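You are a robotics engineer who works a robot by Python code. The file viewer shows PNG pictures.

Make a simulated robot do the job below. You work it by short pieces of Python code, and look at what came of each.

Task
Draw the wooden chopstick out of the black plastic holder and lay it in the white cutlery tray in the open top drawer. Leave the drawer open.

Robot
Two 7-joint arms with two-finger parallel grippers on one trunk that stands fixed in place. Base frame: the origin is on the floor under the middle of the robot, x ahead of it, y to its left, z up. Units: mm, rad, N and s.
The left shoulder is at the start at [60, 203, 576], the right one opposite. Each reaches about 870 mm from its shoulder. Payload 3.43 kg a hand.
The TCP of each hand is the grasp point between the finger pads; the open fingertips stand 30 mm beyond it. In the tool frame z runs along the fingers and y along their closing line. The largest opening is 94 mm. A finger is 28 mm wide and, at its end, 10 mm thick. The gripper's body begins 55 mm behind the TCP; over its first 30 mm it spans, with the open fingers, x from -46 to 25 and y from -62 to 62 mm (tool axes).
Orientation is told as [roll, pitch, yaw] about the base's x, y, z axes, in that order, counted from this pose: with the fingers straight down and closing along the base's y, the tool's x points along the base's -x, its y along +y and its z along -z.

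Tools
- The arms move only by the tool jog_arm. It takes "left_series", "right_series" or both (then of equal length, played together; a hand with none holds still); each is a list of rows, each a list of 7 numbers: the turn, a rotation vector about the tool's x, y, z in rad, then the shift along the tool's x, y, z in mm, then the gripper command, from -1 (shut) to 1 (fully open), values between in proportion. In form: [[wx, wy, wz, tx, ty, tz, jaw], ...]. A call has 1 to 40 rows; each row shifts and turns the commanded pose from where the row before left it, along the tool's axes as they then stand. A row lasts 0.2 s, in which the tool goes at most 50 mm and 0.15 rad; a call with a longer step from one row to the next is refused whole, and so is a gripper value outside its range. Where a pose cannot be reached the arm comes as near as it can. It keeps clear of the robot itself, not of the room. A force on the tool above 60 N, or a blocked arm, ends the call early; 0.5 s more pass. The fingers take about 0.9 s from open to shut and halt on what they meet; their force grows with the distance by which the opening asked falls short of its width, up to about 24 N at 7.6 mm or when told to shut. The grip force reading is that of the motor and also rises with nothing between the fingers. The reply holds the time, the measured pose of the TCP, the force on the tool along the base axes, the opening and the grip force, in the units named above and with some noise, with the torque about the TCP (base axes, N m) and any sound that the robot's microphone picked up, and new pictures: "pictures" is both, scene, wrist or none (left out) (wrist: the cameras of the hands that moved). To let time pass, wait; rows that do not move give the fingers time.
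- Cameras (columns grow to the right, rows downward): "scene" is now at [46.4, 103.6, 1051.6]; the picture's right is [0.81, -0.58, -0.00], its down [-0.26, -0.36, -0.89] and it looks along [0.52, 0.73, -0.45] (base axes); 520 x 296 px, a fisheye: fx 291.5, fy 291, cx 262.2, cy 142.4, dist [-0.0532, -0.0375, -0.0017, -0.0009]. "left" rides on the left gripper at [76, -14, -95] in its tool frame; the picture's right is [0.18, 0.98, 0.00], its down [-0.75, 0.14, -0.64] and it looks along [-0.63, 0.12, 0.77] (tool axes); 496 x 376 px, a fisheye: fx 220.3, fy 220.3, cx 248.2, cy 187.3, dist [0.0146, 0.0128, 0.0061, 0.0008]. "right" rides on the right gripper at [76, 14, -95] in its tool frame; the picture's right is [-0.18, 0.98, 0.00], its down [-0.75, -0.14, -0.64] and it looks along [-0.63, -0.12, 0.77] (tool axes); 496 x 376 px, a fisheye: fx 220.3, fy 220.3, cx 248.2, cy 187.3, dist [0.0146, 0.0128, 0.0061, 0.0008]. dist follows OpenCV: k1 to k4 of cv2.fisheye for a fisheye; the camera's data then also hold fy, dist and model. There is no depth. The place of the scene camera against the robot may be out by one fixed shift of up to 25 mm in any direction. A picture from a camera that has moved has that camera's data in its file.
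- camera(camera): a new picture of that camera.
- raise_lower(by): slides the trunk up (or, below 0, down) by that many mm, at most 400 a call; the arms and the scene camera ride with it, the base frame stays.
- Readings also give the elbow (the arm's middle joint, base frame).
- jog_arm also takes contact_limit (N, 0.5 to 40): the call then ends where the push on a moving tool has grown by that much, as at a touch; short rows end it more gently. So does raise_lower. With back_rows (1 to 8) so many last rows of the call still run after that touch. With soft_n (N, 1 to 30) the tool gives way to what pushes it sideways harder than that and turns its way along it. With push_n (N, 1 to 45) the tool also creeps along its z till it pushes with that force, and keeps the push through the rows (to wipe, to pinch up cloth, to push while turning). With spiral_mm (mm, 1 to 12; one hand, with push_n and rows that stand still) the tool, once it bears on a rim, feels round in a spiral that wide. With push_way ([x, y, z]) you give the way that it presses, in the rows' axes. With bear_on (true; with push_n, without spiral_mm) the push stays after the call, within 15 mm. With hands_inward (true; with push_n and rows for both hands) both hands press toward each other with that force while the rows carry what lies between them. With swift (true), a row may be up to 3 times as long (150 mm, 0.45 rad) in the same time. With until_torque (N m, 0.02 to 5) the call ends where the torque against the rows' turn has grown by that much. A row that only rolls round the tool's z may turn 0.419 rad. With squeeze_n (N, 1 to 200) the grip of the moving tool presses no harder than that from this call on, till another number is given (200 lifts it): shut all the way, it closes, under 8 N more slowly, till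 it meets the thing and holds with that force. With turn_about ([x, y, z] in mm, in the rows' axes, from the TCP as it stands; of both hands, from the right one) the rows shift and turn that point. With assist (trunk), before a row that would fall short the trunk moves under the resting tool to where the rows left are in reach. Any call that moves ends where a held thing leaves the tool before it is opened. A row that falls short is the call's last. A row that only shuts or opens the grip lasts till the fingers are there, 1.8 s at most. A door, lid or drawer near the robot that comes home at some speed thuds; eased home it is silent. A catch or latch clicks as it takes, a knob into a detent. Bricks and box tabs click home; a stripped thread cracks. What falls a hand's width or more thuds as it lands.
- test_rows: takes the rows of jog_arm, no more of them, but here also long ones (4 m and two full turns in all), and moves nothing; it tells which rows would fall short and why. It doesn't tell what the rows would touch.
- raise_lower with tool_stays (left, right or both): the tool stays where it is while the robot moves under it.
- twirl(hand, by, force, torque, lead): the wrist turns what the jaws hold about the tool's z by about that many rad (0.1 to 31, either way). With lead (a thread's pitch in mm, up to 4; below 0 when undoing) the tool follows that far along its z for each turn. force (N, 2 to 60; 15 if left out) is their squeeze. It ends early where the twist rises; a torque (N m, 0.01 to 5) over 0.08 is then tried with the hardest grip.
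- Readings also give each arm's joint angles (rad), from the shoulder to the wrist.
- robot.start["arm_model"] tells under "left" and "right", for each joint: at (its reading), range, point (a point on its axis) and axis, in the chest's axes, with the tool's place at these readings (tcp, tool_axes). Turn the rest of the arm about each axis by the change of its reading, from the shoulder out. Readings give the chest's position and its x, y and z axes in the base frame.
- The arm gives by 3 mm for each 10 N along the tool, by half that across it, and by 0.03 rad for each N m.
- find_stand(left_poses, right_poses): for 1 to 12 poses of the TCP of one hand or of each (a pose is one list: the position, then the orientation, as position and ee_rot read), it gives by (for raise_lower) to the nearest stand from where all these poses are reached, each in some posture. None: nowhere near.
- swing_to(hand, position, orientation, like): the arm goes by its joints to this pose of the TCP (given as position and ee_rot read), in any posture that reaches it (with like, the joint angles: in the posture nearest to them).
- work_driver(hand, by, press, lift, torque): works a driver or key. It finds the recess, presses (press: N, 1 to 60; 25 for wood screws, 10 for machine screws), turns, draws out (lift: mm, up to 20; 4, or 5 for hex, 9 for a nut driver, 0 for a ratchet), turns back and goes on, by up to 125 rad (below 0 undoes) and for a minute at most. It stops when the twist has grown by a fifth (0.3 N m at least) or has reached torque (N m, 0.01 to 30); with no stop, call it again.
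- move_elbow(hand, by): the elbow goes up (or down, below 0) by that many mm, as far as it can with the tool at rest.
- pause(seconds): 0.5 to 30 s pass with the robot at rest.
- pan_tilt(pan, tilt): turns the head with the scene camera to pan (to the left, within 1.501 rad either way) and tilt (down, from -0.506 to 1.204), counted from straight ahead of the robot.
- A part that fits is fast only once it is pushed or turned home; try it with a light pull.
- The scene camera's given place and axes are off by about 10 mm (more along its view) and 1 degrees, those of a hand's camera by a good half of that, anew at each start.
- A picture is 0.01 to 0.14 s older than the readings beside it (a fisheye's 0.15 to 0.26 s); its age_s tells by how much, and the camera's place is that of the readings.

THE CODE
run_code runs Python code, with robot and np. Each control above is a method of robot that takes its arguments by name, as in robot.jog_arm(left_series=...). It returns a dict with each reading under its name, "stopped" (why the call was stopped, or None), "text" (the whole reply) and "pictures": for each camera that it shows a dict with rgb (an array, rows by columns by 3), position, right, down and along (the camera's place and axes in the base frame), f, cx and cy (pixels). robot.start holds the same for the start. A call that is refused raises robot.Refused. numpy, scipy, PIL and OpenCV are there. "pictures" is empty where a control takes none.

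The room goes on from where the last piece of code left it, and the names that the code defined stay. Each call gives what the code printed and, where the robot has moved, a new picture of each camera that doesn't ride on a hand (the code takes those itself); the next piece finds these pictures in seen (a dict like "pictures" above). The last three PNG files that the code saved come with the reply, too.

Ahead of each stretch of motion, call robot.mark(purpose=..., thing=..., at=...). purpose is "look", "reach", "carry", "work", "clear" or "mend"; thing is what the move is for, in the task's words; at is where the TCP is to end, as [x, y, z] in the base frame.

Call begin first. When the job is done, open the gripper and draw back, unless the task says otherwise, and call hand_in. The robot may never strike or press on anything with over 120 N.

Request:
begin()

```text
The code runs in /workdir/runs/start0.
t: 0.0
left_position: [425.1, 203.0, 856.7]
left_ee_rot: [0.0, 0.002, 0.0]
left_force: [0.4, 0.0, 0.4]
left_moment: [-0.03, 0.0, -0.03]
left_gripper_width: 94.2
left_gripper_force: 0.0
left_joint angles: [-0.401, 0.213, 0.042, 1.052, -0.36, 2.005, 0.311]
left_elbow: [157.1, 272.2, 897.9]
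right_position: [424.6, -202.8, 858.6]
right_ee_rot: [0.001, 0.001, 0.0]
right_force: [0.7, 0.1, -0.3]
right_moment: [0.02, -0.02, 0.03]
right_gripper_width: 93.9
right_gripper_force: 0.0
right_joint angles: [-0.384, 0.215, 0.066, 1.047, -0.365, 2.011, 0.314]
right_elbow: [161.8, -274.0, 899.9]
trunk travel left (down, up): [-131.0, 119.0]
chest position: [1.3, -1.4, 574.4]
chest axes: [[1.0, 0.0, -0.002], [0.0, 1.0, 0.0], [0.002, 0.0, 1.0]]
head pan, tilt: [0.948, 0.464]
at 0 s; pictures: scene
```

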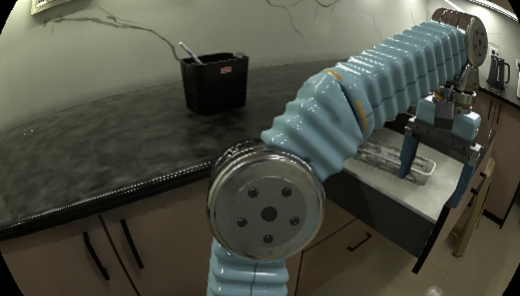

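```python
import cv2, json
from PIL import Image
print(robot.start.keys())
print(robot.start['text'])
print(robot.start['arm_model'])
def save(p,name,s=2):
    im=Image.fromarray(p['rgb']); im=im.resize((im.width*s,im.height*s),Image.LANCZOS); im.save(name)
P={}
for c in ['scene','left','right']:
    r=robot.camera(camera=c); p=r['pictures'][c]; P[c]=p
    print({k:v for k,v in p.items() if k!='rgb'})
    save(p,c+'0.png',3 if c=='scene' else 2)
```

```text
dict_keys(['stopped', 'text', 't', 'left_position', 'left_ee_rot', 'left_force', 'left_moment', 'left_gripper_width', 'left_gripper_force', 'left_joint angles', 'left_elbow', 'right_position', 'right_ee_rot', 'right_force', 'right_moment', 'right_gripper_width', 'right_gripper_force', 'right_joint angles', 'right_elbow', 'trunk travel left (down, up)', 'chest position', 'chest axes', 'head pan, tilt', 'pictures', 'arm_model'])
t: 0.0
left_position: [425.1, 203.0, 856.7]
left_ee_rot: [0.0, 0.002, 0.0]
left_force: [0.4, 0.0, 0.4]
left_moment: [-0.03, 0.0, -0.03]
left_gripper_width: 94.2
left_gripper_force: 0.0
left_joint angles: [-0.401, 0.213, 0.042, 1.052, -0.36, 2.005, 0.311]
left_elbow: [157.1, 272.2, 897.9]
right_position: [424.6, -202.8, 858.6]
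right_ee_rot: [0.001, 0.001, 0.0]
right_force: [0.7, 0.1, -0.3]
right_moment: [0.02, -0.02, 0.03]
right_gripper_width: 93.9
right_gripper_force: 0.0
right_joint angles: [-0.384, 0.215, 0.066, 1.047, -0.365, 2.011, 0.314]
right_elbow: [161.8, -274.0, 899.9]
trunk travel left (down, up): [-131.0, 119.0]
chest position: [1.3, -1.4, 574.4]
chest axes: [[1.0, 0.0, -0.002], [0.0, 1.0, 0.0], [0.002, 0.0, 1.0]]
head pan, tilt: [0.948, 0.464]
{'left': {'at': [-0.40143, 0.21328, 0.04136, 1.05156, -0.35884, 2.00556, 0.31084], 'range': [[-2.25147, 2.25147], [-1.46608, 2.05949], [-2.56563, 2.56563], [0.03491, 2.56563], [-2.86234, 2.86234], [-2.00713, 2.00713], [-3.00197, 3.00197]], 'point': [[59.2, 147.3, -150.9], [58.9, 202.8, 1.2], [78.7, 229.3, 98.7], [157.3, 274.1, 324.2], [234.8, 262.6, 398.2], [420.6, 202.8, 489.5], [420.8, 202.8, 419.5]], 'axis': [[-0.0019, 0.3429, 0.9394], [0.3913, 0.8647, -0.3149], [-0.1929, -0.2574, -0.9468], [0.4282, 0.8461, -0.3173], [-0.8622, 0.2774, -0.4238], [0.3059, 0.9521, 0.0009], [-0.003, 0.0001, 1.0]], 'slides': [False, False, False, False, False, False, False], 'tcp': [421.2, 202.8, 284.4], 'tool_axes': [[-1.0, 0.0, -0.003], [0.0, 1.0, -0.0001], [0.003, -0.0001, -1.0]]}, 'right': {'at': [-0.3845, 0.21468, 0.0658, 1.0472, -0.36425, 2.01027, 0.31486], 'range': [[-2.25147, 2.25147], [-1.46608, 2.05949], [-2.56563, 2.56563], [0.03491, 2.56563], [-2.86234, 2.86234], [-2.00713, 2.00713], [-3.00197, 3.00197]], 'point': [[59.2, -147.3, -150.9], [58.9, -202.8, 1.2], [79.0, -229.6, 98.5], [158.1, -274.8, 323.8], [235.3, -263.2, 398.1], [420.4, -202.9, 490.3], [420.6, -202.9, 420.3]], 'axis': [[0.0019, 0.3429, -0.9394], [-0.3757, 0.8708, 0.3171], [0.1956, -0.26, 0.9456], [-0.4344, 0.8415, 0.3212], [0.8592, 0.2802, 0.4281], [-0.3097, 0.9508, -0.0007], [0.003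, 0.0002, -1.0]], 'slides': [False, False, False, False, False, False, False], 'tcp': [421.0, -202.8, 285.3], 'tool_axes': [[-1.0, 0.0, -0.003], [0.0, 1.0, 0.0002], [0.003, 0.0002, -1.0]]}}
{'position': array([  46.4,  103.6, 1051.6]), 'right': array([ 0.8123, -0.5832, -0.0016]), 'down': array([-0.2627, -0.3634, -0.8938]), 'along': array([ 0.5207,  0.7265, -0.4484]), 'f': 291.5, 'cx': 262.2, 'cy': 142.4, 'fy': 291.0, 'dist': array([-0.0532, -0.0375, -0.0017, -0.0009]), 'model': 'fisheye', 'age_s': 0.201}
{'position': array([348.6, 188.8, 951. ]), 'right': array([-1.844e-01,  9.828e-01, -1.000e-04]), 'down': array([0.7541, 0.1415, 0.6414]), 'along': array([ 0.6304,  0.1182, -0.7672]), 'f': 220.3, 'cx': 248.2, 'cy': 187.3, 'fy': 220.3, 'dist': array([0.0146, 0.0128, 0.0061, 0.0008]), 'model': 'fisheye', 'age_s': 0.187}
{'position': array([ 347.9, -187.2,  953.1]), 'right': array([1.826e-01, 9.832e-01, 3.000e-04]), 'down': array([ 0.7549, -0.1403,  0.6406]), 'along': array([ 0.6299, -0.1168, -0.7678]), 'f': 220.3, 'cx': 248.2, 'cy': 187.3, 'fy': 220.3, 'dist': array([0.0146, 0.0128, 0.0061, 0.0008]), 'model': 'fisheye', 'age_s': 0.178}
at 0 s; pictures: scene0.png, left0.png, right0.png
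```

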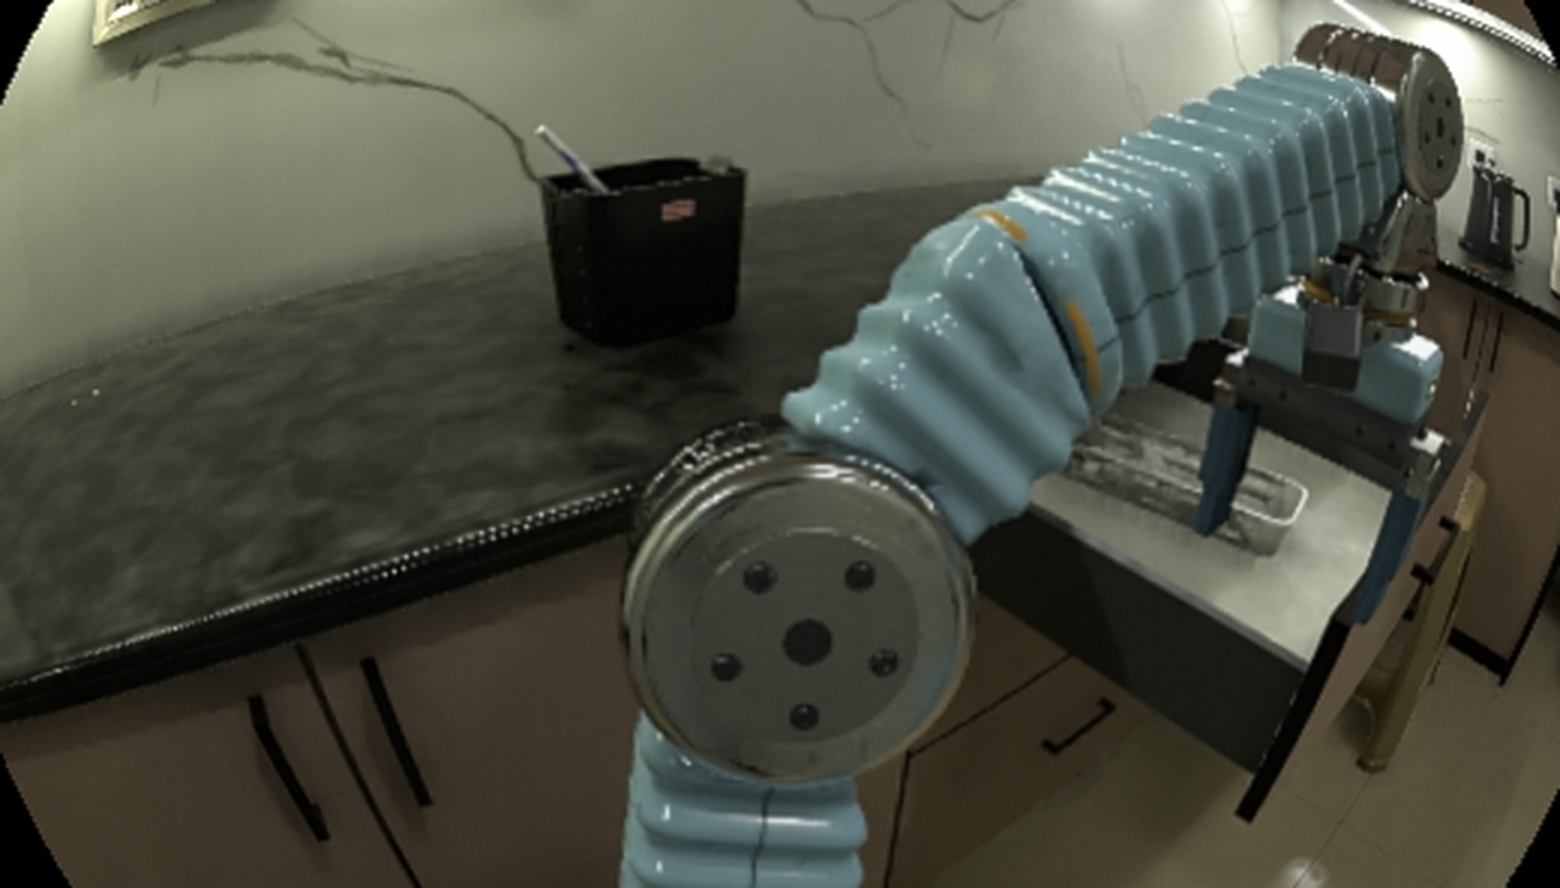

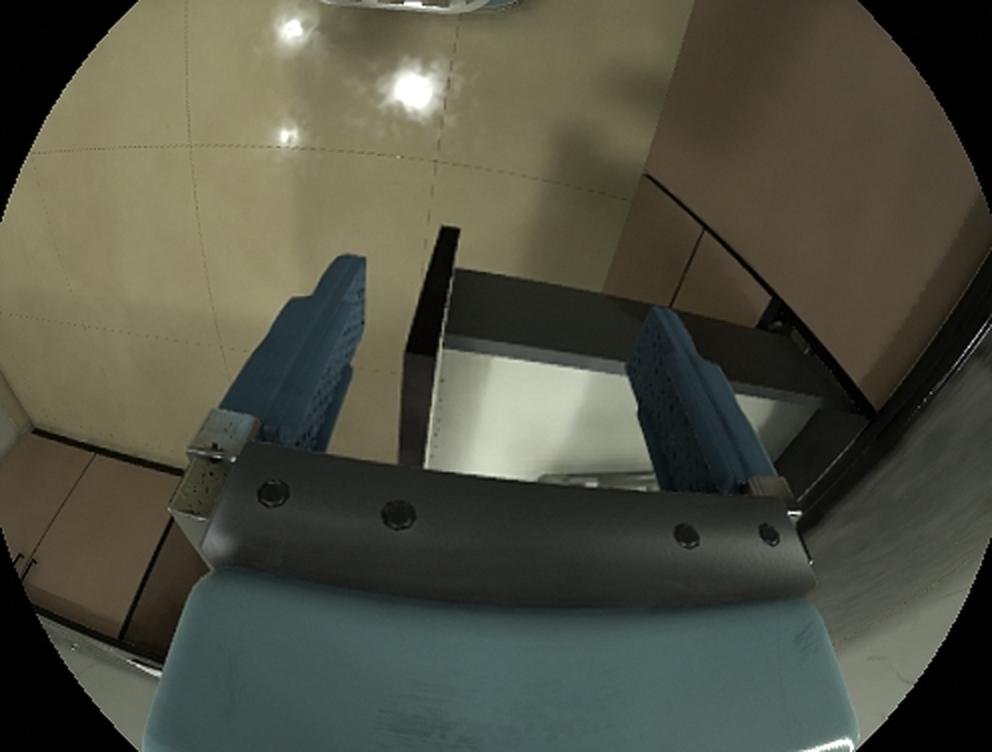

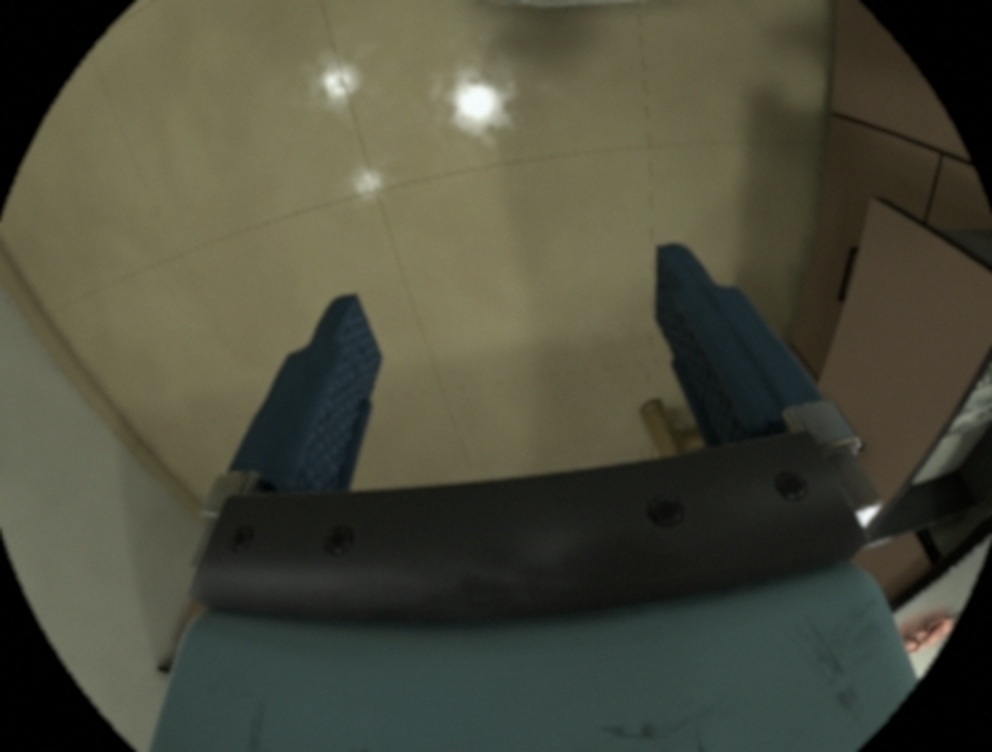

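```python
def avg(c,n=6):
    ps=[robot.camera(camera=c)['pictures'][c] for i in range(n)]
    p=dict(ps[-1]); p['rgb']=np.mean([q['rgb'].astype(float) for q in ps],0).round().astype(np.uint8); return p
def crop(p,box,name,s=8,gamma=1.0,grid=None):
    a=p['rgb'].astype(float)/255
    a=(a**gamma*255).astype(np.uint8)
    x0,y0,x1,y1=box
    a=cv2.resize(a[y0:y1,x0:x1],None,fx=s,fy=s,interpolation=cv2.INTER_CUBIC)
    if grid:
        for x in range((x0//grid+1)*grid,x1,grid):
            X=int((x-x0+.5)*s); cv2.line(a,(X,0),(X,8),(255,255,0),1); cv2.putText(a,str(x),(X-12,22),0,0.4,(255,255,0),1)
        for y in range((y0//grid+1)*grid,y1,grid):
            Y=int((y-y0+.5)*s); cv2.line(a,(0,Y),(8,Y),(255,255,0),1); cv2.putText(a,str(y),(10,Y+4),0,0.4,(255,255,0),1)
    Image.fromarray(a).save(name)
def ray(p,u,v):
    K=np.array([[p['f'],0,p['cx']],[0,p.get('fy',p['f']),p['cy']],[0,0,1.]])
    x=(u-p['cx'])/p['f']; y=(v-p['cy'])/p['fy']
    td=np.hypot(x,y); t=td; k=p['dist']
    for i in range(30):
        f=t*(1+k[0]*t**2+k[1]*t**4+k[2]*t**6+k[3]*t**8)-td
        df=1+3*k[0]*t**2+5*k[1]*t**4+7*k[2]*t**6+9*k[3]*t**8
        t-=f/df
    d=np.cos(t)*np.array(p['along'])+np.sin(t)*(x*np.array(p['right'])+y*np.array(p['down']))/max(td,1e-9)
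    return d/np.linalg.norm(d)
def proj(p,X):
    d=np.array(X,float)-p['position']; x=d@p['right']; y=d@p['down']; z=d@p['along']
    r=np.hypot(x,y); t=np.arctan2(r,z); k=p['dist']
    td=t*(1+k[0]*t**2+k[1]*t**4+k[2]*t**6+k[3]*t**8)
    return np.array([p['cx']+p['f']*td*x/max(r,1e-9),p['cy']+p['fy']*td*y/max(r,1e-9)])
def onz(p,u,v,z):
    d=ray(p,u,v); return p['position']+d*(z-p['position'][2])/d[2]
def tri(obs):
    A=np.zeros((3,3));b=np.zeros(3)
    for p,u,v in obs:
        d=ray(p,u,v);M=np.eye(3)-np.outer(d,d);A+=M;b+=M@p['position']
    X=np.linalg.solve(A,b)
    return X,[ (proj(p,X)-[u,v]).round(1) for p,u,v in obs]
S0=avg('scene',8)
crop(S0,(165,30,265,125),'a.png',10,0.6,10)
crop(S0,(320,90,520,290),'b.png',5,0.8,10)
```

```text
at 0 s; pictures: a.png, b.png
```

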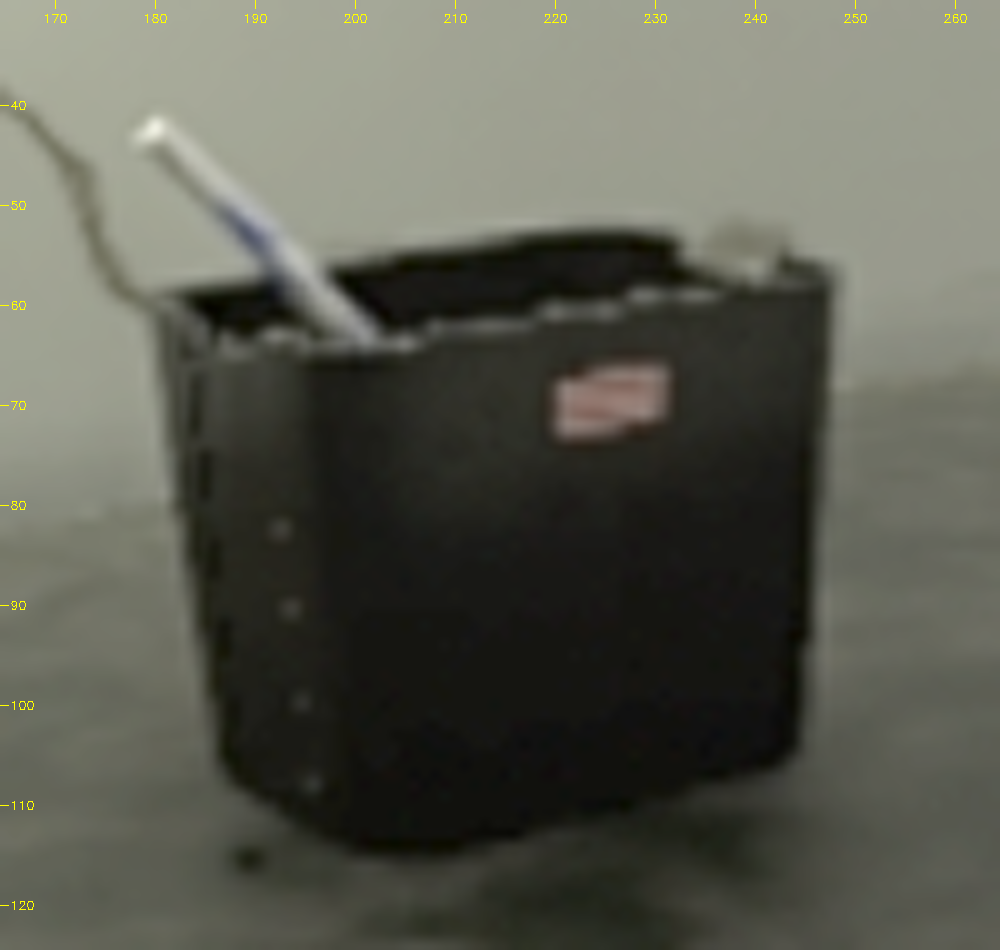

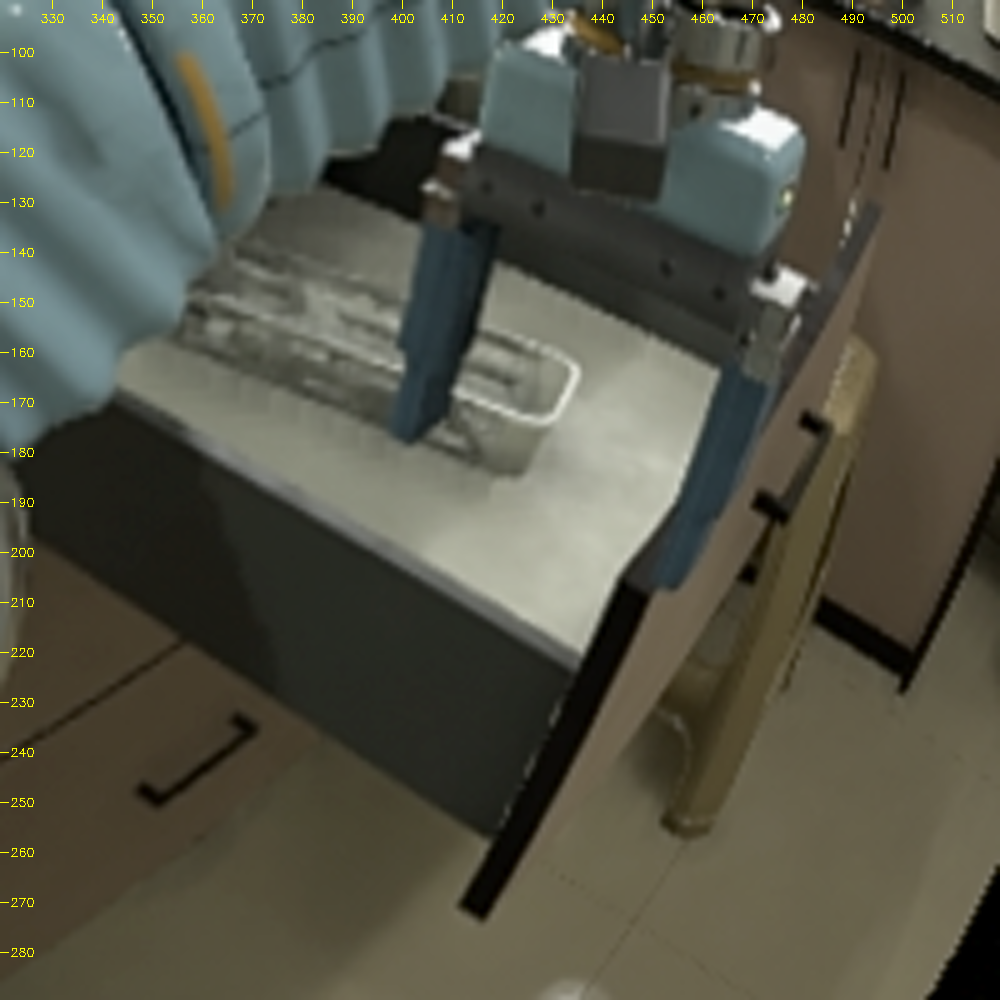

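```python
L0=avg('left',6); R0=avg('right',6)
crop(L0,(180,60,496,300),'a.png',4,0.6,20)
crop(R0,(380,40,496,340),'b.png',4,0.6,20)
print(tri([(S0,415,272.5),(L0,225,113.5),(R0,438,99)]))
print(tri([(S0,446,206.5),(L0,210,177)]))
for z in (750,800,850,900):
    print(z,[onz(S0,u,v,z).round() for u,v in [(0,229),(100,194),(210,162),(205,115),(244,106),(187,107),(100,92),(300,62)]])
    print('   ',[onz(L0,u,v,z).round() for u,v in [(490,167),(405,265)]])
```

```text
(array([483.59491921, 172.51984036, 597.19544758]), [array([-0.6, -1.9]), array([-1.1, -2.1]), array([-1. ,  0.5])])
(array([495.49673901, 174.59645657, 764.17753516]), [array([ 0., -0.]), array([0., 0.])])
750 [array([-280.,  585.,  750.]), array([ 17., 595., 750.]), array([257., 582., 750.]), array([366., 834., 750.]), array([498., 831., 750.]), array([349., 937., 750.]), array([  99., 1436.,  750.]), array([1153., 1284.,  750.])]
    [array([394., 616., 750.]), array([680., 627., 750.])]
800 [array([-226.,  505.,  800.]), array([ 22., 513., 800.]), array([222., 503., 800.]), array([313., 713., 800.]), array([423., 710., 800.]), array([299., 799., 800.]), array([  90., 1215.,  800.]), array([ 970., 1088.,  800.])]
    [array([382., 510., 800.]), array([598., 518., 800.])]
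850 [array([-172.,  425.,  850.]), array([ 27., 432., 850.]), array([187., 423., 850.]), array([260., 592., 850.]), array([348., 590., 850.]), array([249., 661., 850.]), array([ 82., 994., 850.]), array([786., 892., 850.])]
    [array([371., 403., 850.]), array([515., 409., 850.])]
900 [array([-118.,  346.,  900.]), array([ 32., 351., 900.]), array([152., 344., 900.]), array([207., 471., 900.]), array([273., 469., 900.]), array([199., 523., 900.]), array([ 73., 773., 900.]), array([603., 697., 900.])]
    [array([360., 297., 900.]), array([433., 300., 900.])]
at 0 s; pictures: a.png, b.png
```

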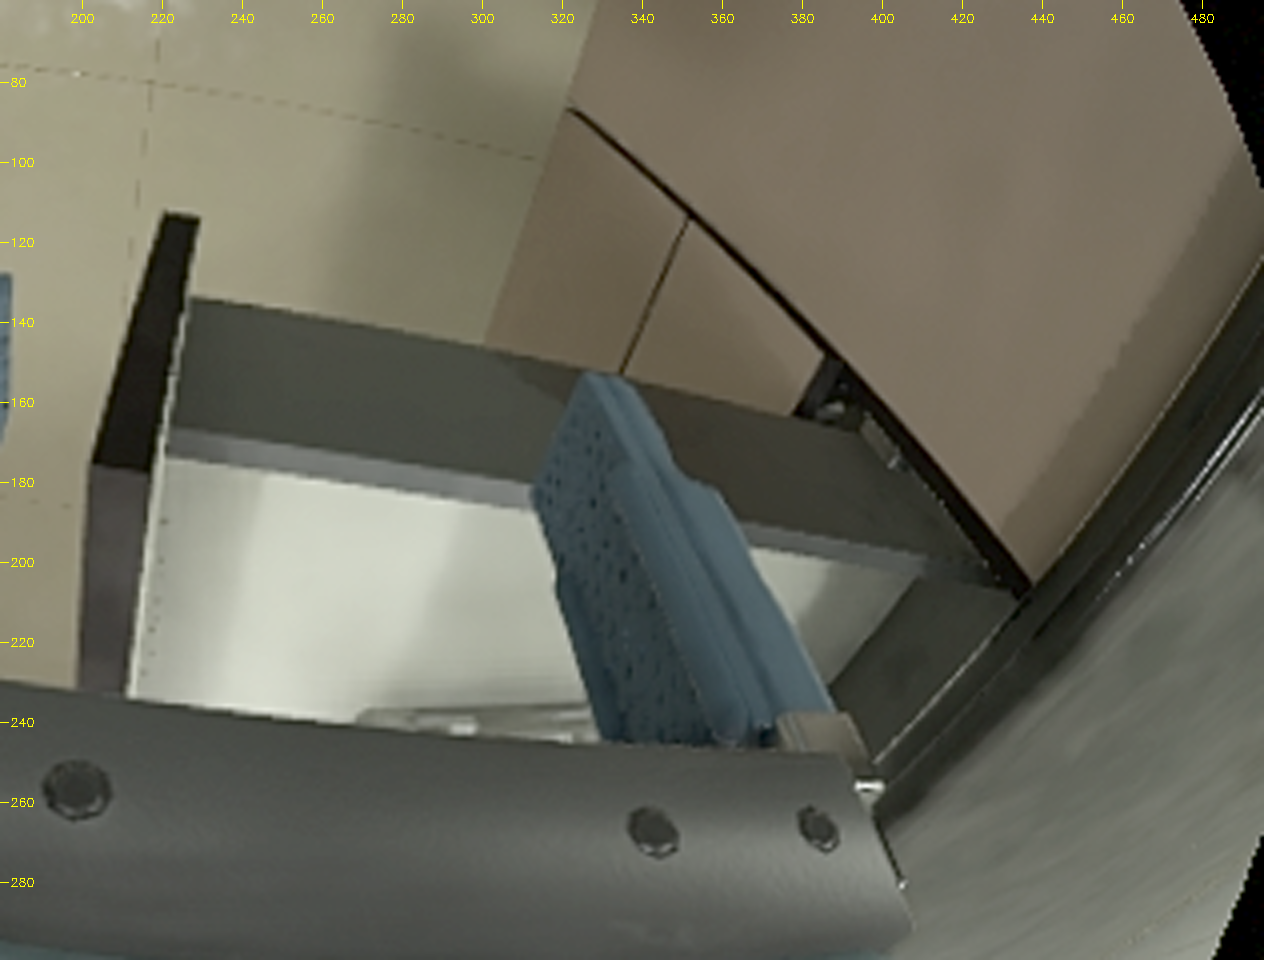

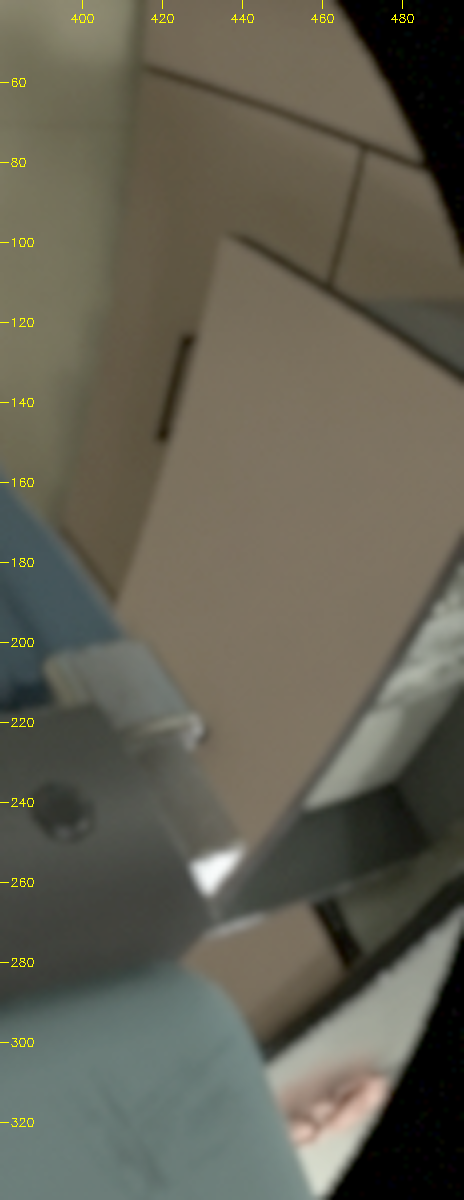

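```python
def onplane(p,u,v,ax,val):
    d=ray(p,u,v); return p['position']+d*(val-p['position'][ax])/d[ax]
print('side top',tri([(S0,435,223),(L0,221.5,170)]))
print('side bot',tri([(S0,418,257.5),(L0,227,133.5)]))
for z in (620,635,650,670,690):
    print(z,'S',[onz(S0,u,v,z).round() for u,v in [(423,185),(358,158),(427,174),(435,163),(358,148),(365,138),(430,143),(462,162)]])
    print('   L',[onz(L0,u,v,z).round() for u,v in [(270,237),(325,235.5)]])
for y in (700,740,780):
    print(y,[onplane(S0,u,v,1,y).round() for u,v in [(179.5,42.5),(200,63),(181,60),(248,57),(238,54)]])
```

```text
side top (array([534.13710871, 186.83999186, 693.4206577 ]), [array([1., 0.]), array([ 1.5, -0.5])])
side bot (array([523.1128366 , 185.3864868 , 597.66676741]), [array([0.8, 0.1]), array([ 1.1, -0.3])])
620 S [array([761., 314., 620.]), array([725., 541., 620.]), array([830., 332., 620.]), array([924., 342., 620.]), array([781., 583., 620.]), array([867., 616., 620.]), array([1062.,  425.,  620.]), array([1032.,  261.,  620.])]
   L [array([768., 322., 620.]), array([743., 463., 620.])]
635 S [array([736., 306., 635.]), array([702., 526., 635.]), array([803., 324., 635.]), array([894., 334., 635.]), array([755., 567., 635.]), array([838., 598., 635.]), array([1027.,  413.,  635.]), array([998., 255., 635.])]
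   L [array([749., 316., 635.]), array([725., 451., 635.])]
650 S [array([711., 299., 650.]), array([678., 510., 650.]), array([776., 316., 650.]), array([863., 325., 650.]), array([730., 550., 650.]), array([810., 580., 650.]), array([992., 402., 650.]), array([964., 250., 650.])]
   L [array([730., 310., 650.]), array([707., 438., 650.])]
670 S [array([678., 289., 670.]), array([647., 490., 670.]), array([739., 306., 670.]), array([822., 314., 670.]), array([696., 528., 670.]), array([772., 556., 670.]), array([945., 387., 670.]), array([918., 242., 670.])]
   L [array([705., 302., 670.]), array([683., 422., 670.])]
690 S [array([645., 280., 690.]), array([615., 470., 690.]), array([703., 295., 690.]), array([782., 303., 690.]), array([662., 505., 690.]), array([734., 533., 690.]), array([898., 372., 690.]), array([872., 235., 690.])]
   L [array([679., 294., 690.]), array([659., 405., 690.])]
700 [array([257., 700., 986.]), array([303., 700., 932.]), array([258., 700., 947.]), array([432., 700., 930.]), array([403., 700., 941.])]
740 [array([271., 740., 982.]), array([320., 740., 925.]), array([272., 740., 940.]), array([457., 740., 922.]), array([427., 740., 933.])]
780 [array([285., 780., 977.]), array([338., 780., 917.]), array([287., 780., 933.]), array([483., 780., 914.]), array([451., 780., 926.])]
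at 0 s; pictures: none, as the robot has not moved
```

```python
from scipy.spatial.transform import Rotation as Rot
RD=np.diag([-1.,1,-1])
def e2R(e): return Rot.from_euler('xyz',e).as_matrix()@RD
def R2e(R): return Rot.from_matrix(R@RD).as_euler('xyz')
def unit(v): v=np.array(v,float); return v/np.linalg.norm(v)
def mkR(z,y):
    z=unit(z); y=np.array(y,float); y=unit(y-z*(y@z)); return np.stack([np.cross(y,z),y,z],1)
def pose(p,R): return [float(v) for v in list(p)+list(R2e(R))]
for tilt in (0,15,25,35):
  for sy in (1,-1):
    t=np.radians(tilt)
    R=mkR([np.sin(t),0,-np.cos(t)],[sy,0,0])
    print(tilt,sy,robot.find_stand(left_poses=[pose([765,350,650],R)])['text'])
```

```text
0 1 by: None
0 -1 by: None
15 1 by: None
15 -1 by: None
25 1 by: None
25 -1 by: None
35 1 by: 100.0
35 -1 by: 100.0
at 0 s; pictures: scene
```

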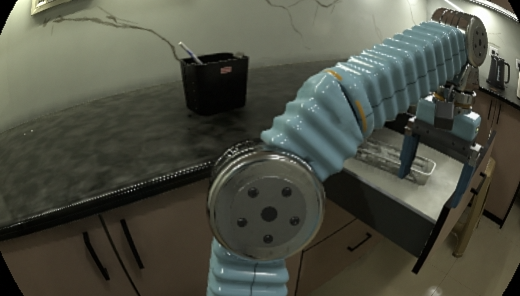

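```python
robot.mark(purpose='reach',thing='wooden chopstick',at=[425,203,970])
r=robot.raise_lower(by=112); print(r['text'])
S1=avg('scene',8); print(S1['position'])
save(S1,'s.png',3)
crop(S1,(165,65,275,165),'a.png',10,0.6,10)
crop(S1,(300,120,500,296),'b.png',6,0.8,10)
```

```text
t: 1.9
left_position: [424.7, 202.3, 965.7]
left_ee_rot: [0.0, 0.002, 0.0]
left_force: [-0.3, 0.0, -0.7]
left_moment: [0.0, 0.01, 0.05]
left_gripper_width: 94.2
left_gripper_force: 0.0
left_joint angles: [-0.403, 0.215, 0.038, 1.052, -0.358, 2.005, 0.311]
left_elbow: [159.5, 275.3, 1011.3]
right_position: [423.8, -202.7, 968.0]
right_ee_rot: [0.001, 0.001, 0.0]
right_force: [0.2, -0.5, -0.2]
right_moment: [0.04, -0.03, 0.03]
right_gripper_width: 93.9
right_gripper_force: 0.2
right_joint angles: [-0.382, 0.213, 0.07, 1.049, -0.365, 2.011, 0.316]
right_elbow: [160.7, -275.3, 1009.1]
trunk travel left (down, up): [-243.0, 7.0]
chest position: [1.1, 0.0, 686.8]
chest axes: [[1.0, 0.0, -0.002], [0.0, 1.0, 0.0], [0.002, 0.0, 1.0]]
head pan, tilt: [0.948, 0.464]
[  46.8  103.7 1163.5]
at 2 s; pictures: scene, s.png, a.png, b.png
```

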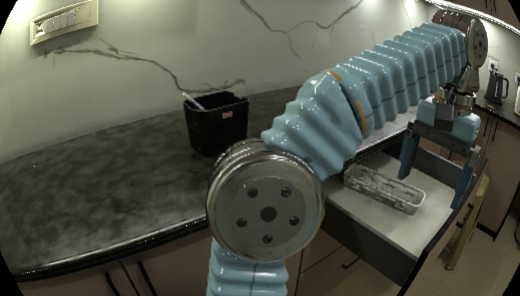

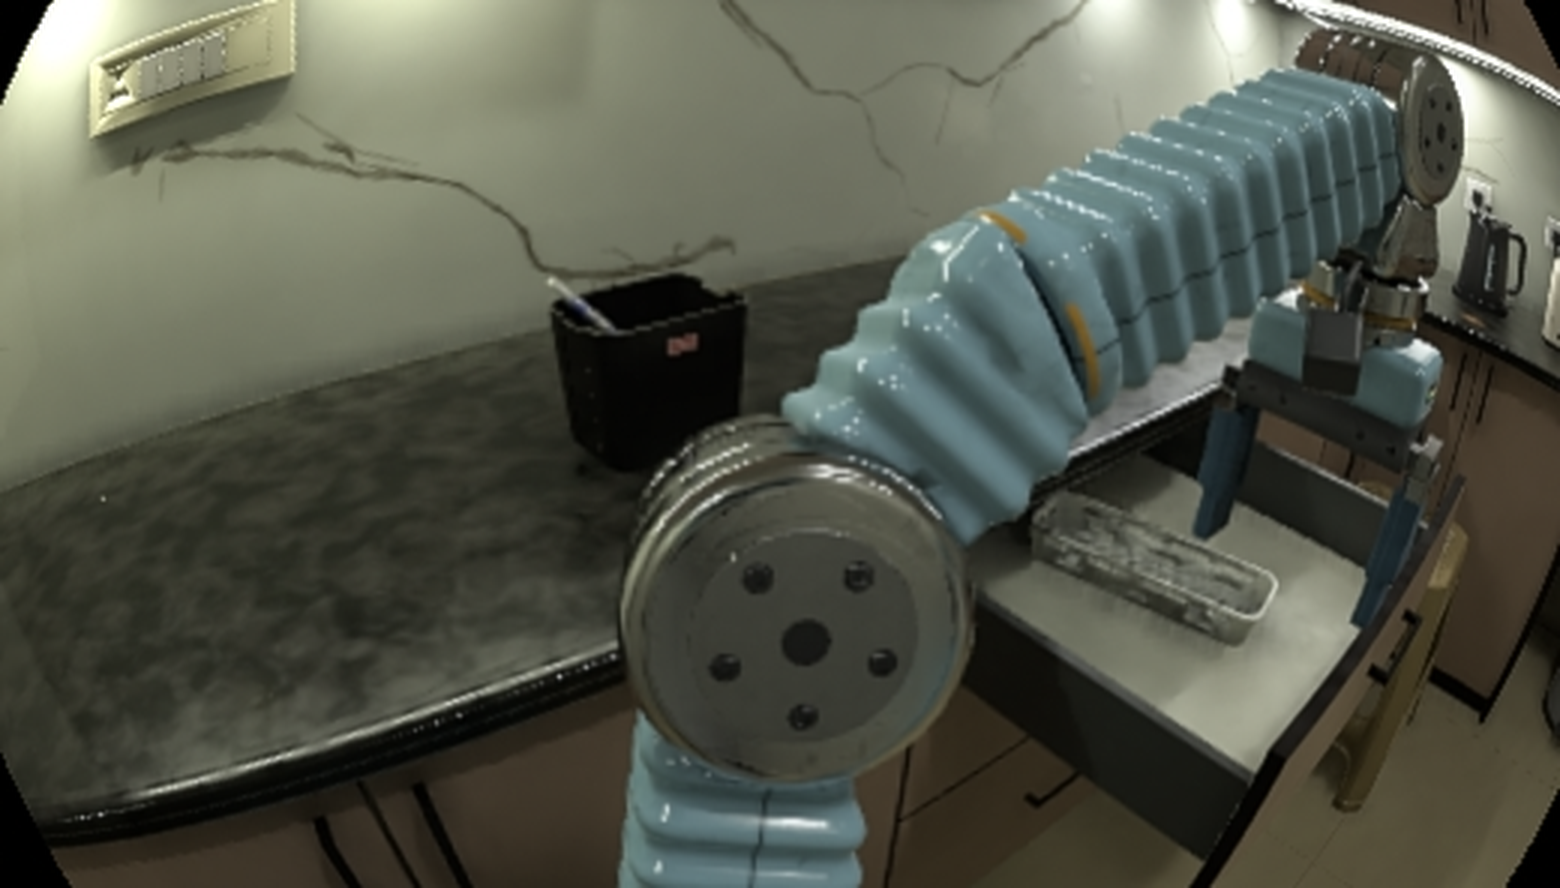

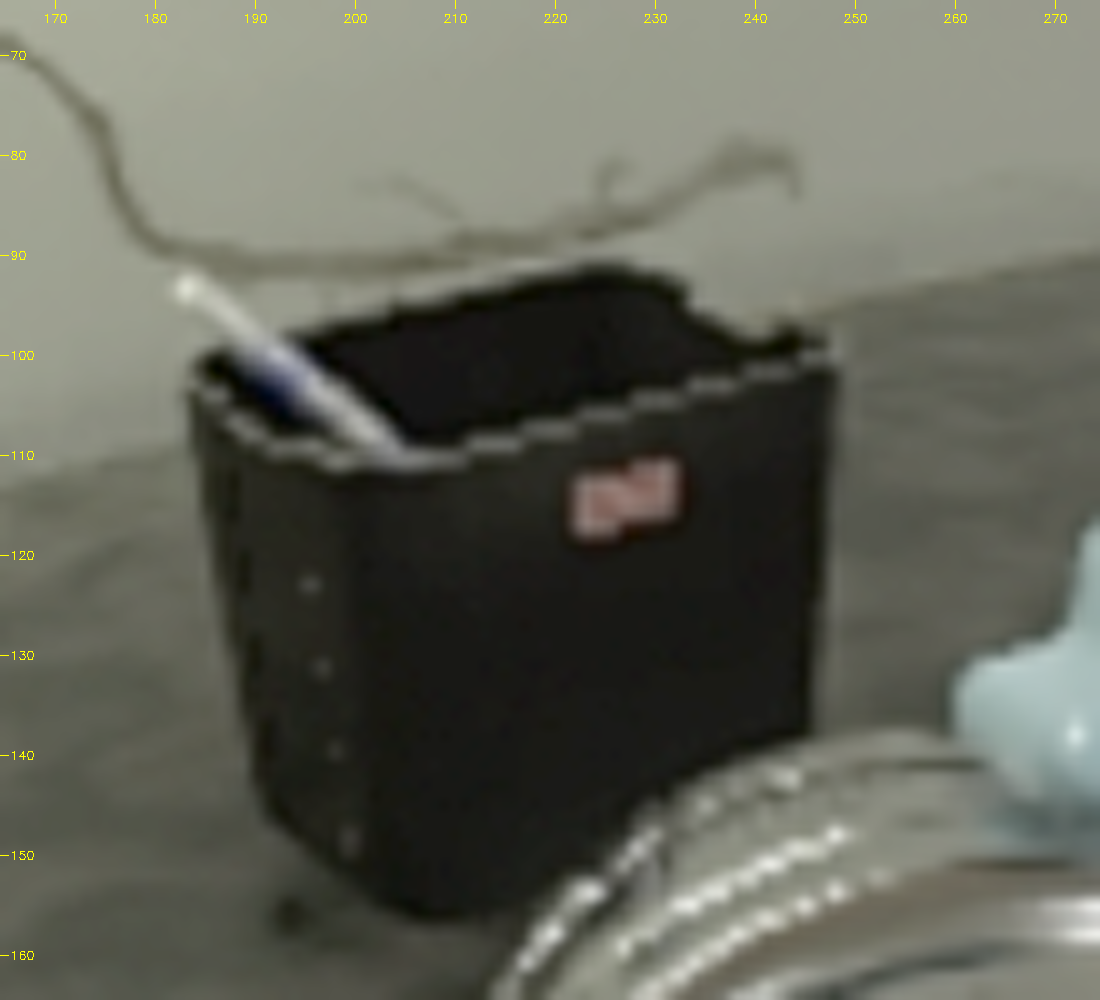

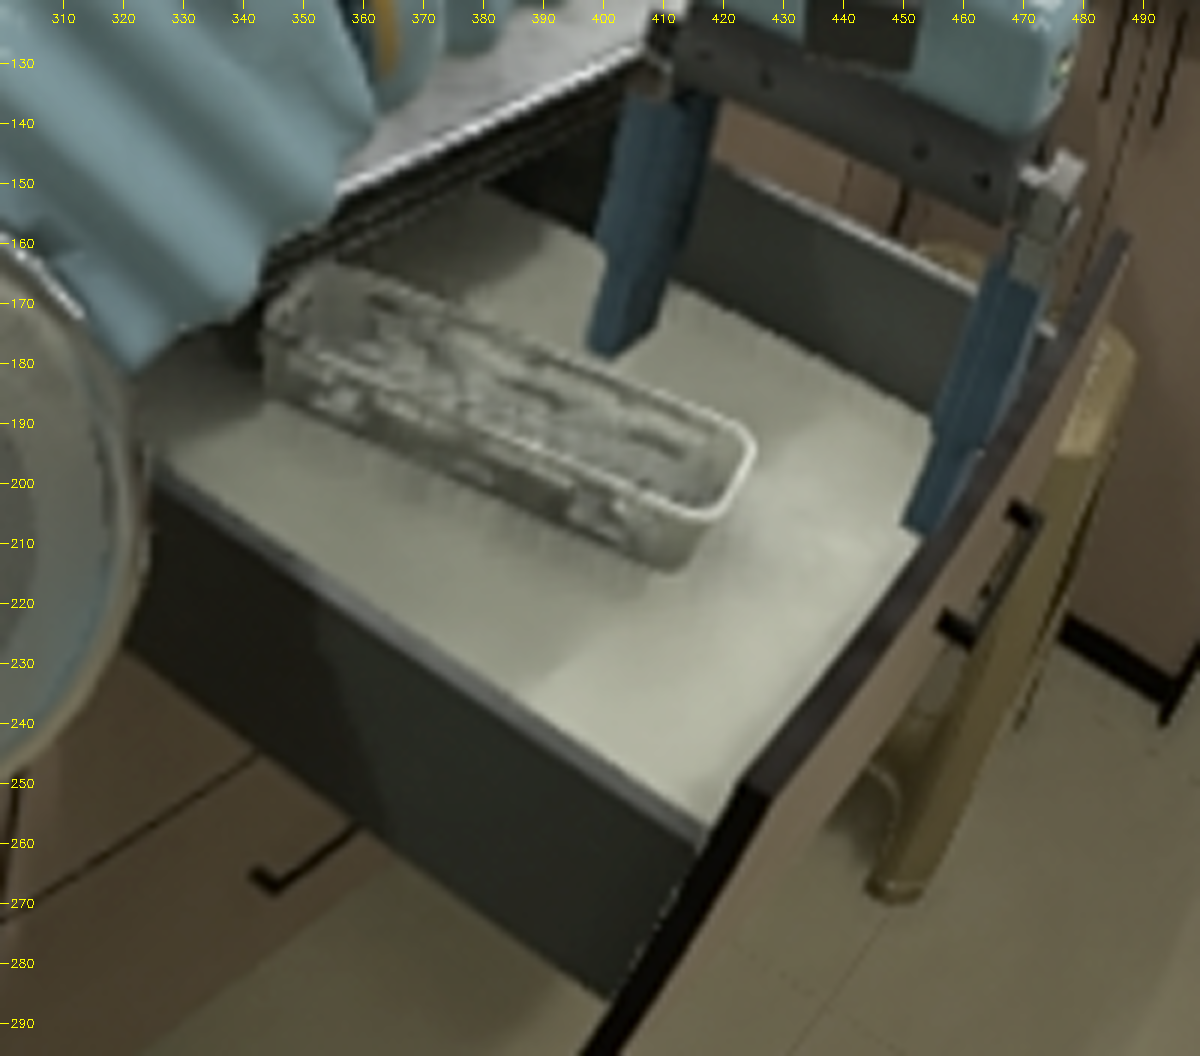

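```python
np.set_printoptions(precision=3,suppress=True)
for n,a,b in [('top',(179.7,42.6),(183.0,93.2)),('blue',(190.3,54.3),(192.6,102.5)),('label',(225.7,69.6),(227,114.2)),('spot',(189.3,115.4),(193.6,155.9)),('hole1',(192.5,82.3),(195.5,122.8)),('hole4',(195.7,107.8),(199.3,148.3)),('rimR',(248,57),(248.3,99.8)),('rimL',(180,60.3),(183.2,103)),('rimFar',(226,52.6),(226,91.2)),('rimnear',(198,64),(200,110.7)),('crack',(172.5,46.5),(174,76.5)),
  ('tray rim near-front',(427,174),(416,205.5)),('tray rim far-front',(434.7,163),(425,193.5)),('tray bot',(422.5,184.8),(411,215)),('drawer top',(446,206.5),(425.5,251)),('side top',(435,223),(417,259)),('side bot',(418,257.5),(401,286.3)),('front far',(495,131),(486.5,158.5))]:
    print(n,tri([(S0,*a),(S1,*b)]))
L1=avg('left',6); R1=avg('right',6)
save(L1,'a.png',2); crop(L1,(200,140,420,280),'c.png',6,0.8,10); crop(R1,(380,100,496,300),'b.png',5,0.6,20)
```

```text
top (array([250.64 , 681.097, 987.99 ]), [array([-0.1,  0. ]), array([ 0.1, -0. ])])
blue (array([277.702, 694.92 , 956.906]), [array([-0.5,  0. ]), array([ 0.5, -0. ])])
label (array([362.878, 691.036, 909.031]), [array([-0.3,  0. ]), array([ 0.2, -0. ])])
spot (array([276.762, 727.743, 803.231]), [array([-0.1,  0. ]), array([ 0.1, -0. ])])
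hole1 (array([312.008, 777.737, 870.082]), [array([-0.2,  0. ]), array([ 0.2, -0. ])])
hole4 (array([298.026, 734.622, 815.987]), [array([-0.2,  0. ]), array([ 0.2, -0. ])])
rimR (array([431.06 , 699.843, 930.16 ]), [array([-0.1,  0. ]), array([ 0.1, -0. ])])
rimL (array([282.876, 778.015, 932.576]), [array([-0.1,  0. ]), array([ 0.1, -0. ])])
rimFar (array([424.852, 803.397, 930.256]), [array([-0.7,  0. ]), array([ 0.6, -0. ])])
rimnear (array([296.337, 699.046, 931.293]), [array([-0.6,  0. ]), array([ 0.6, -0. ])])
crack (array([ 368.651, 1097.04 ,  931.922]), [array([-0.3,  0. ]), array([ 0.3, -0. ])])
tray rim near-front (array([758.292, 311.897, 659.497]), [array([-0.2, -0.1]), array([0.2, 0.1])])
tray rim far-front (array([832.939, 317.945, 664.403]), [array([0., 0.]), array([-0.1, -0. ])])
tray bot (array([746.717, 312.538, 628.261]), [array([-0.4, -0.2]), array([0.4, 0.1])])
drawer top (array([484.56 , 172.497, 771.212]), [array([0.2, 0.1]), array([-0.2, -0.1])])
side top (array([537.549, 190.034, 689.603]), [array([-0.1, -0.1]), array([0.1, 0. ])])
side bot (array([520.767, 187.566, 598.819]), [array([-0.2, -0.1]), array([0.2, 0.1])])
front far (array([1097.491,  166.03 ,  762.976]), [array([-0.3, -0.2]), array([0.3, 0.2])])
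at 2 s; pictures: a.png, c.png, b.png
```

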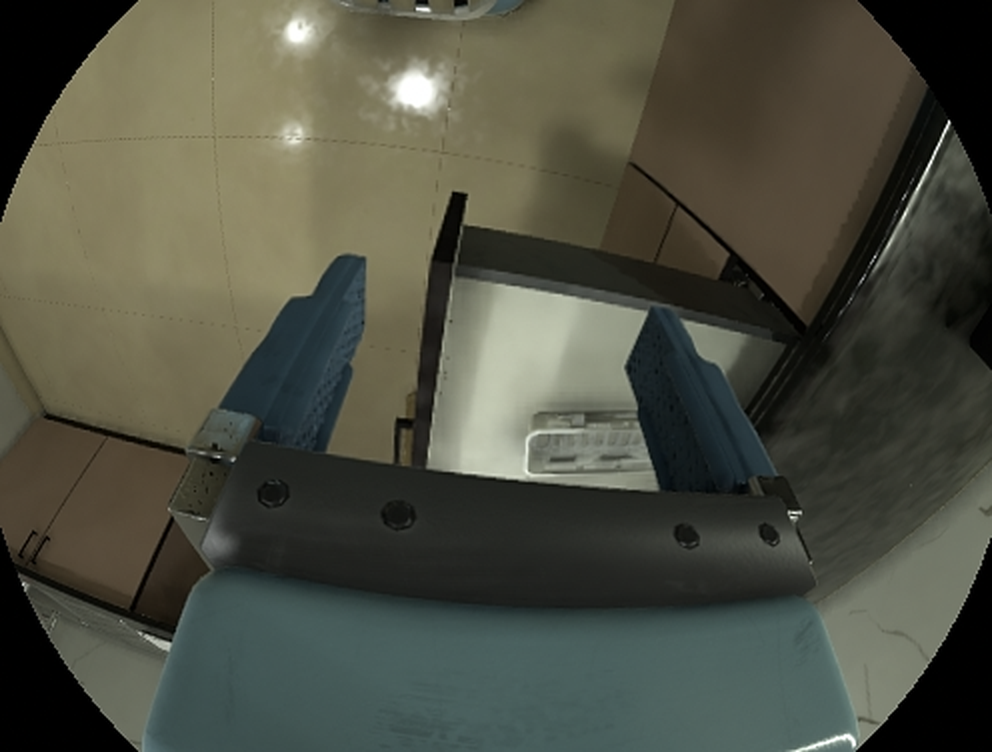

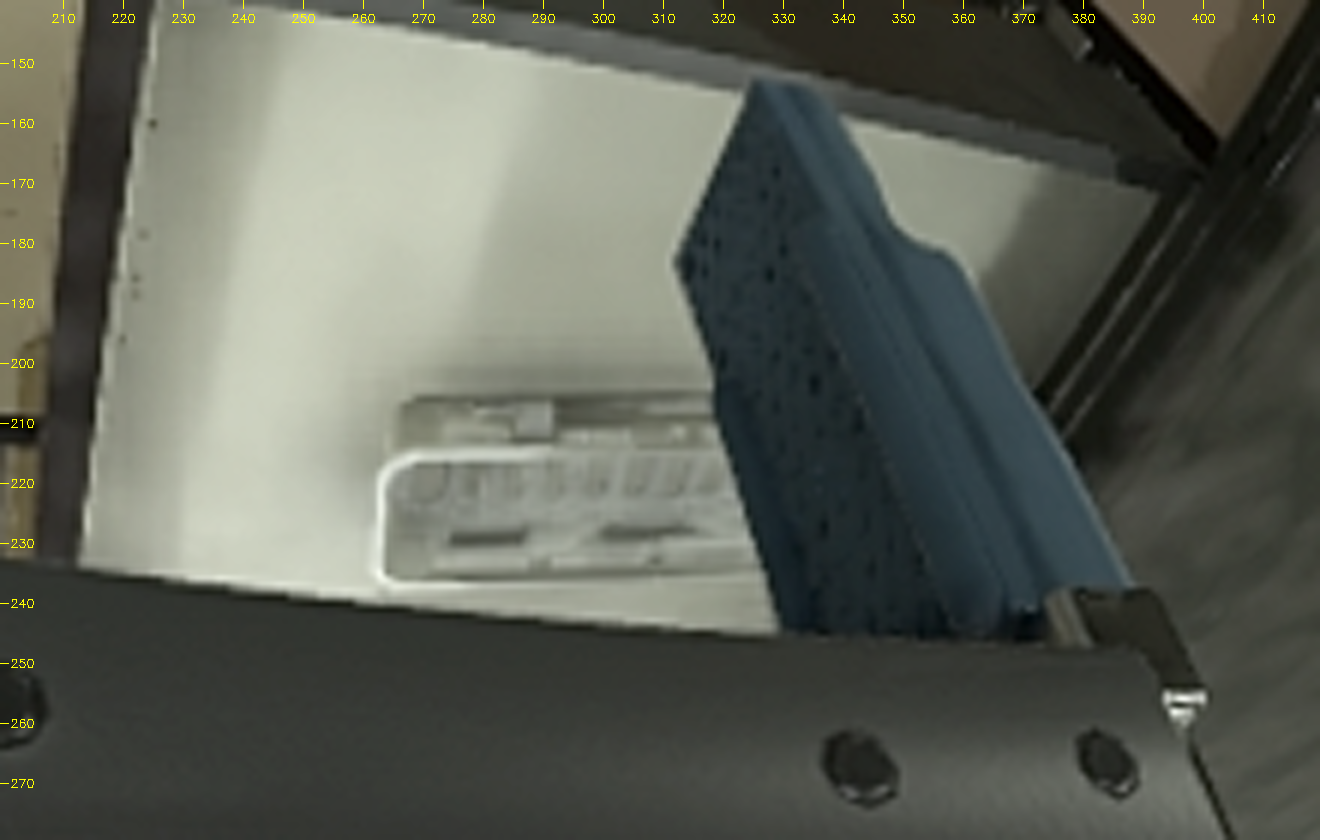

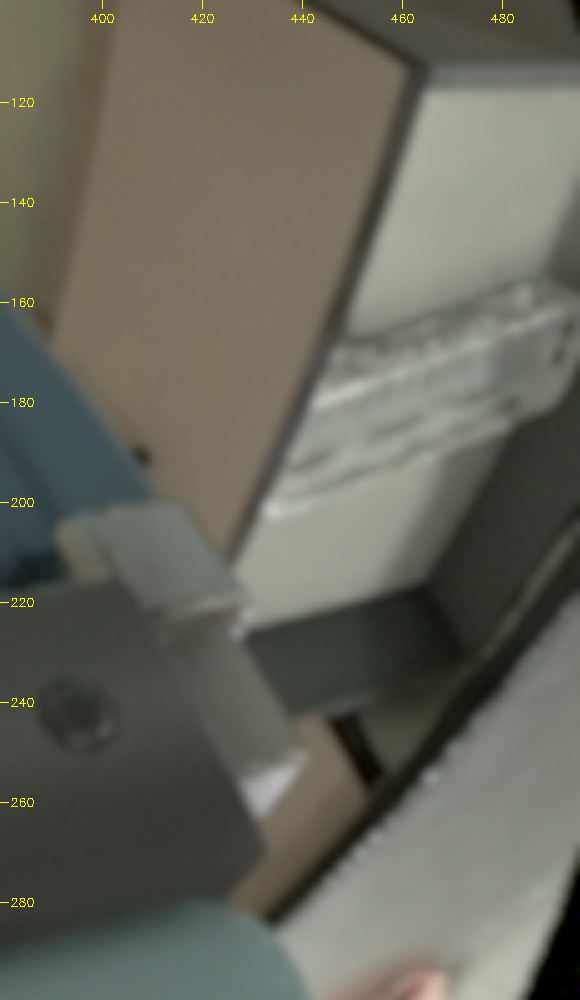

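```python
def projN(p,X):
    d=X-p['position']; x=d@p['right']; y=d@p['down']; z=d@p['along']
    r=np.hypot(x,y)+1e-9; t=np.arctan2(r,z); k=p['dist']
    td=t*(1+k[0]*t**2+k[1]*t**4+k[2]*t**6+k[3]*t**8)
    return p['cx']+p['f']*td*x/r,p['cy']+p['fy']*td*y/r
def topview(p,z,x0,x1,y0,y1,s=2,gamma=0.8,step=50):
    xs=np.arange(x0,x1,1/s); ys=np.arange(y1,y0,-1/s)
    X,Y=np.meshgrid(xs,ys); u,v=projN(p,np.stack([X,Y,np.full_like(X,z)],-1))
    a=cv2.remap(p['rgb'],u.astype(np.float32),v.astype(np.float32),cv2.INTER_CUBIC)
    a=((a/255.)**gamma*255).astype(np.uint8)
    for x in range((x0//step+1)*step,x1,step):
        cv2.putText(a,str(x),(int((x-x0)*s)-12,12),0,0.4,(255,255,0),1)
        for y in range((y0//step+1)*step,y1,step):
            cv2.drawMarker(a,(int((x-x0)*s),int((y1-y)*s)),(255,0,0),0,7)
    for y in range((y0//step+1)*step,y1,step): cv2.putText(a,str(y),(2,int((y1-y)*s)+4),0,0.4,(255,255,0),1)
    return a
Image.fromarray(np.hstack([topview(p,660,660,880,260,640,2) for p in (S0,S1,L1,R1)])).save('a.png')
Image.fromarray(np.hstack([topview(p,931,220,480,640,860,3,0.6) for p in (S0,S1)])).save('b.png')
print(tri([(S0,434.7,163),(S1,425,193.5),(L1,263.5,235.5),(R1,434,201.5)]))
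print(tri([(L1,263.5,235.5),(R1,434,201.5)]))
print(tri([(S0,427,174),(S1,416,205.5),(L1,265,217)]))
print(tri([(L0,270,237),(L1,267,206.5)]),tri([(L0,210,177),(L1,221,130.5)]))
```

```text
(array([829.797, 320.197, 672.835]), [array([-0.2, -2.4]), array([-0.2, -2.1]), array([-1.2, -2.3]), array([-1.5, -1.2])])
(array([831.548, 323.938, 678.573]), [array([ 0. , -0.2]), array([0. , 0.2])])
(array([799.567, 323.542, 634.577]), [array([-0.3,  0.6]), array([ 0.7, -1. ]), array([ 0.3, -0.5])])
(array([788.546, 328.381, 603.943]), [array([-0.2,  0. ]), array([ 0.1, -0. ])]) (array([493.249, 174.828, 767.049]), [array([0., 0.]), array([-0.,  0.])])
at 2 s; pictures: a.png, b.png
```

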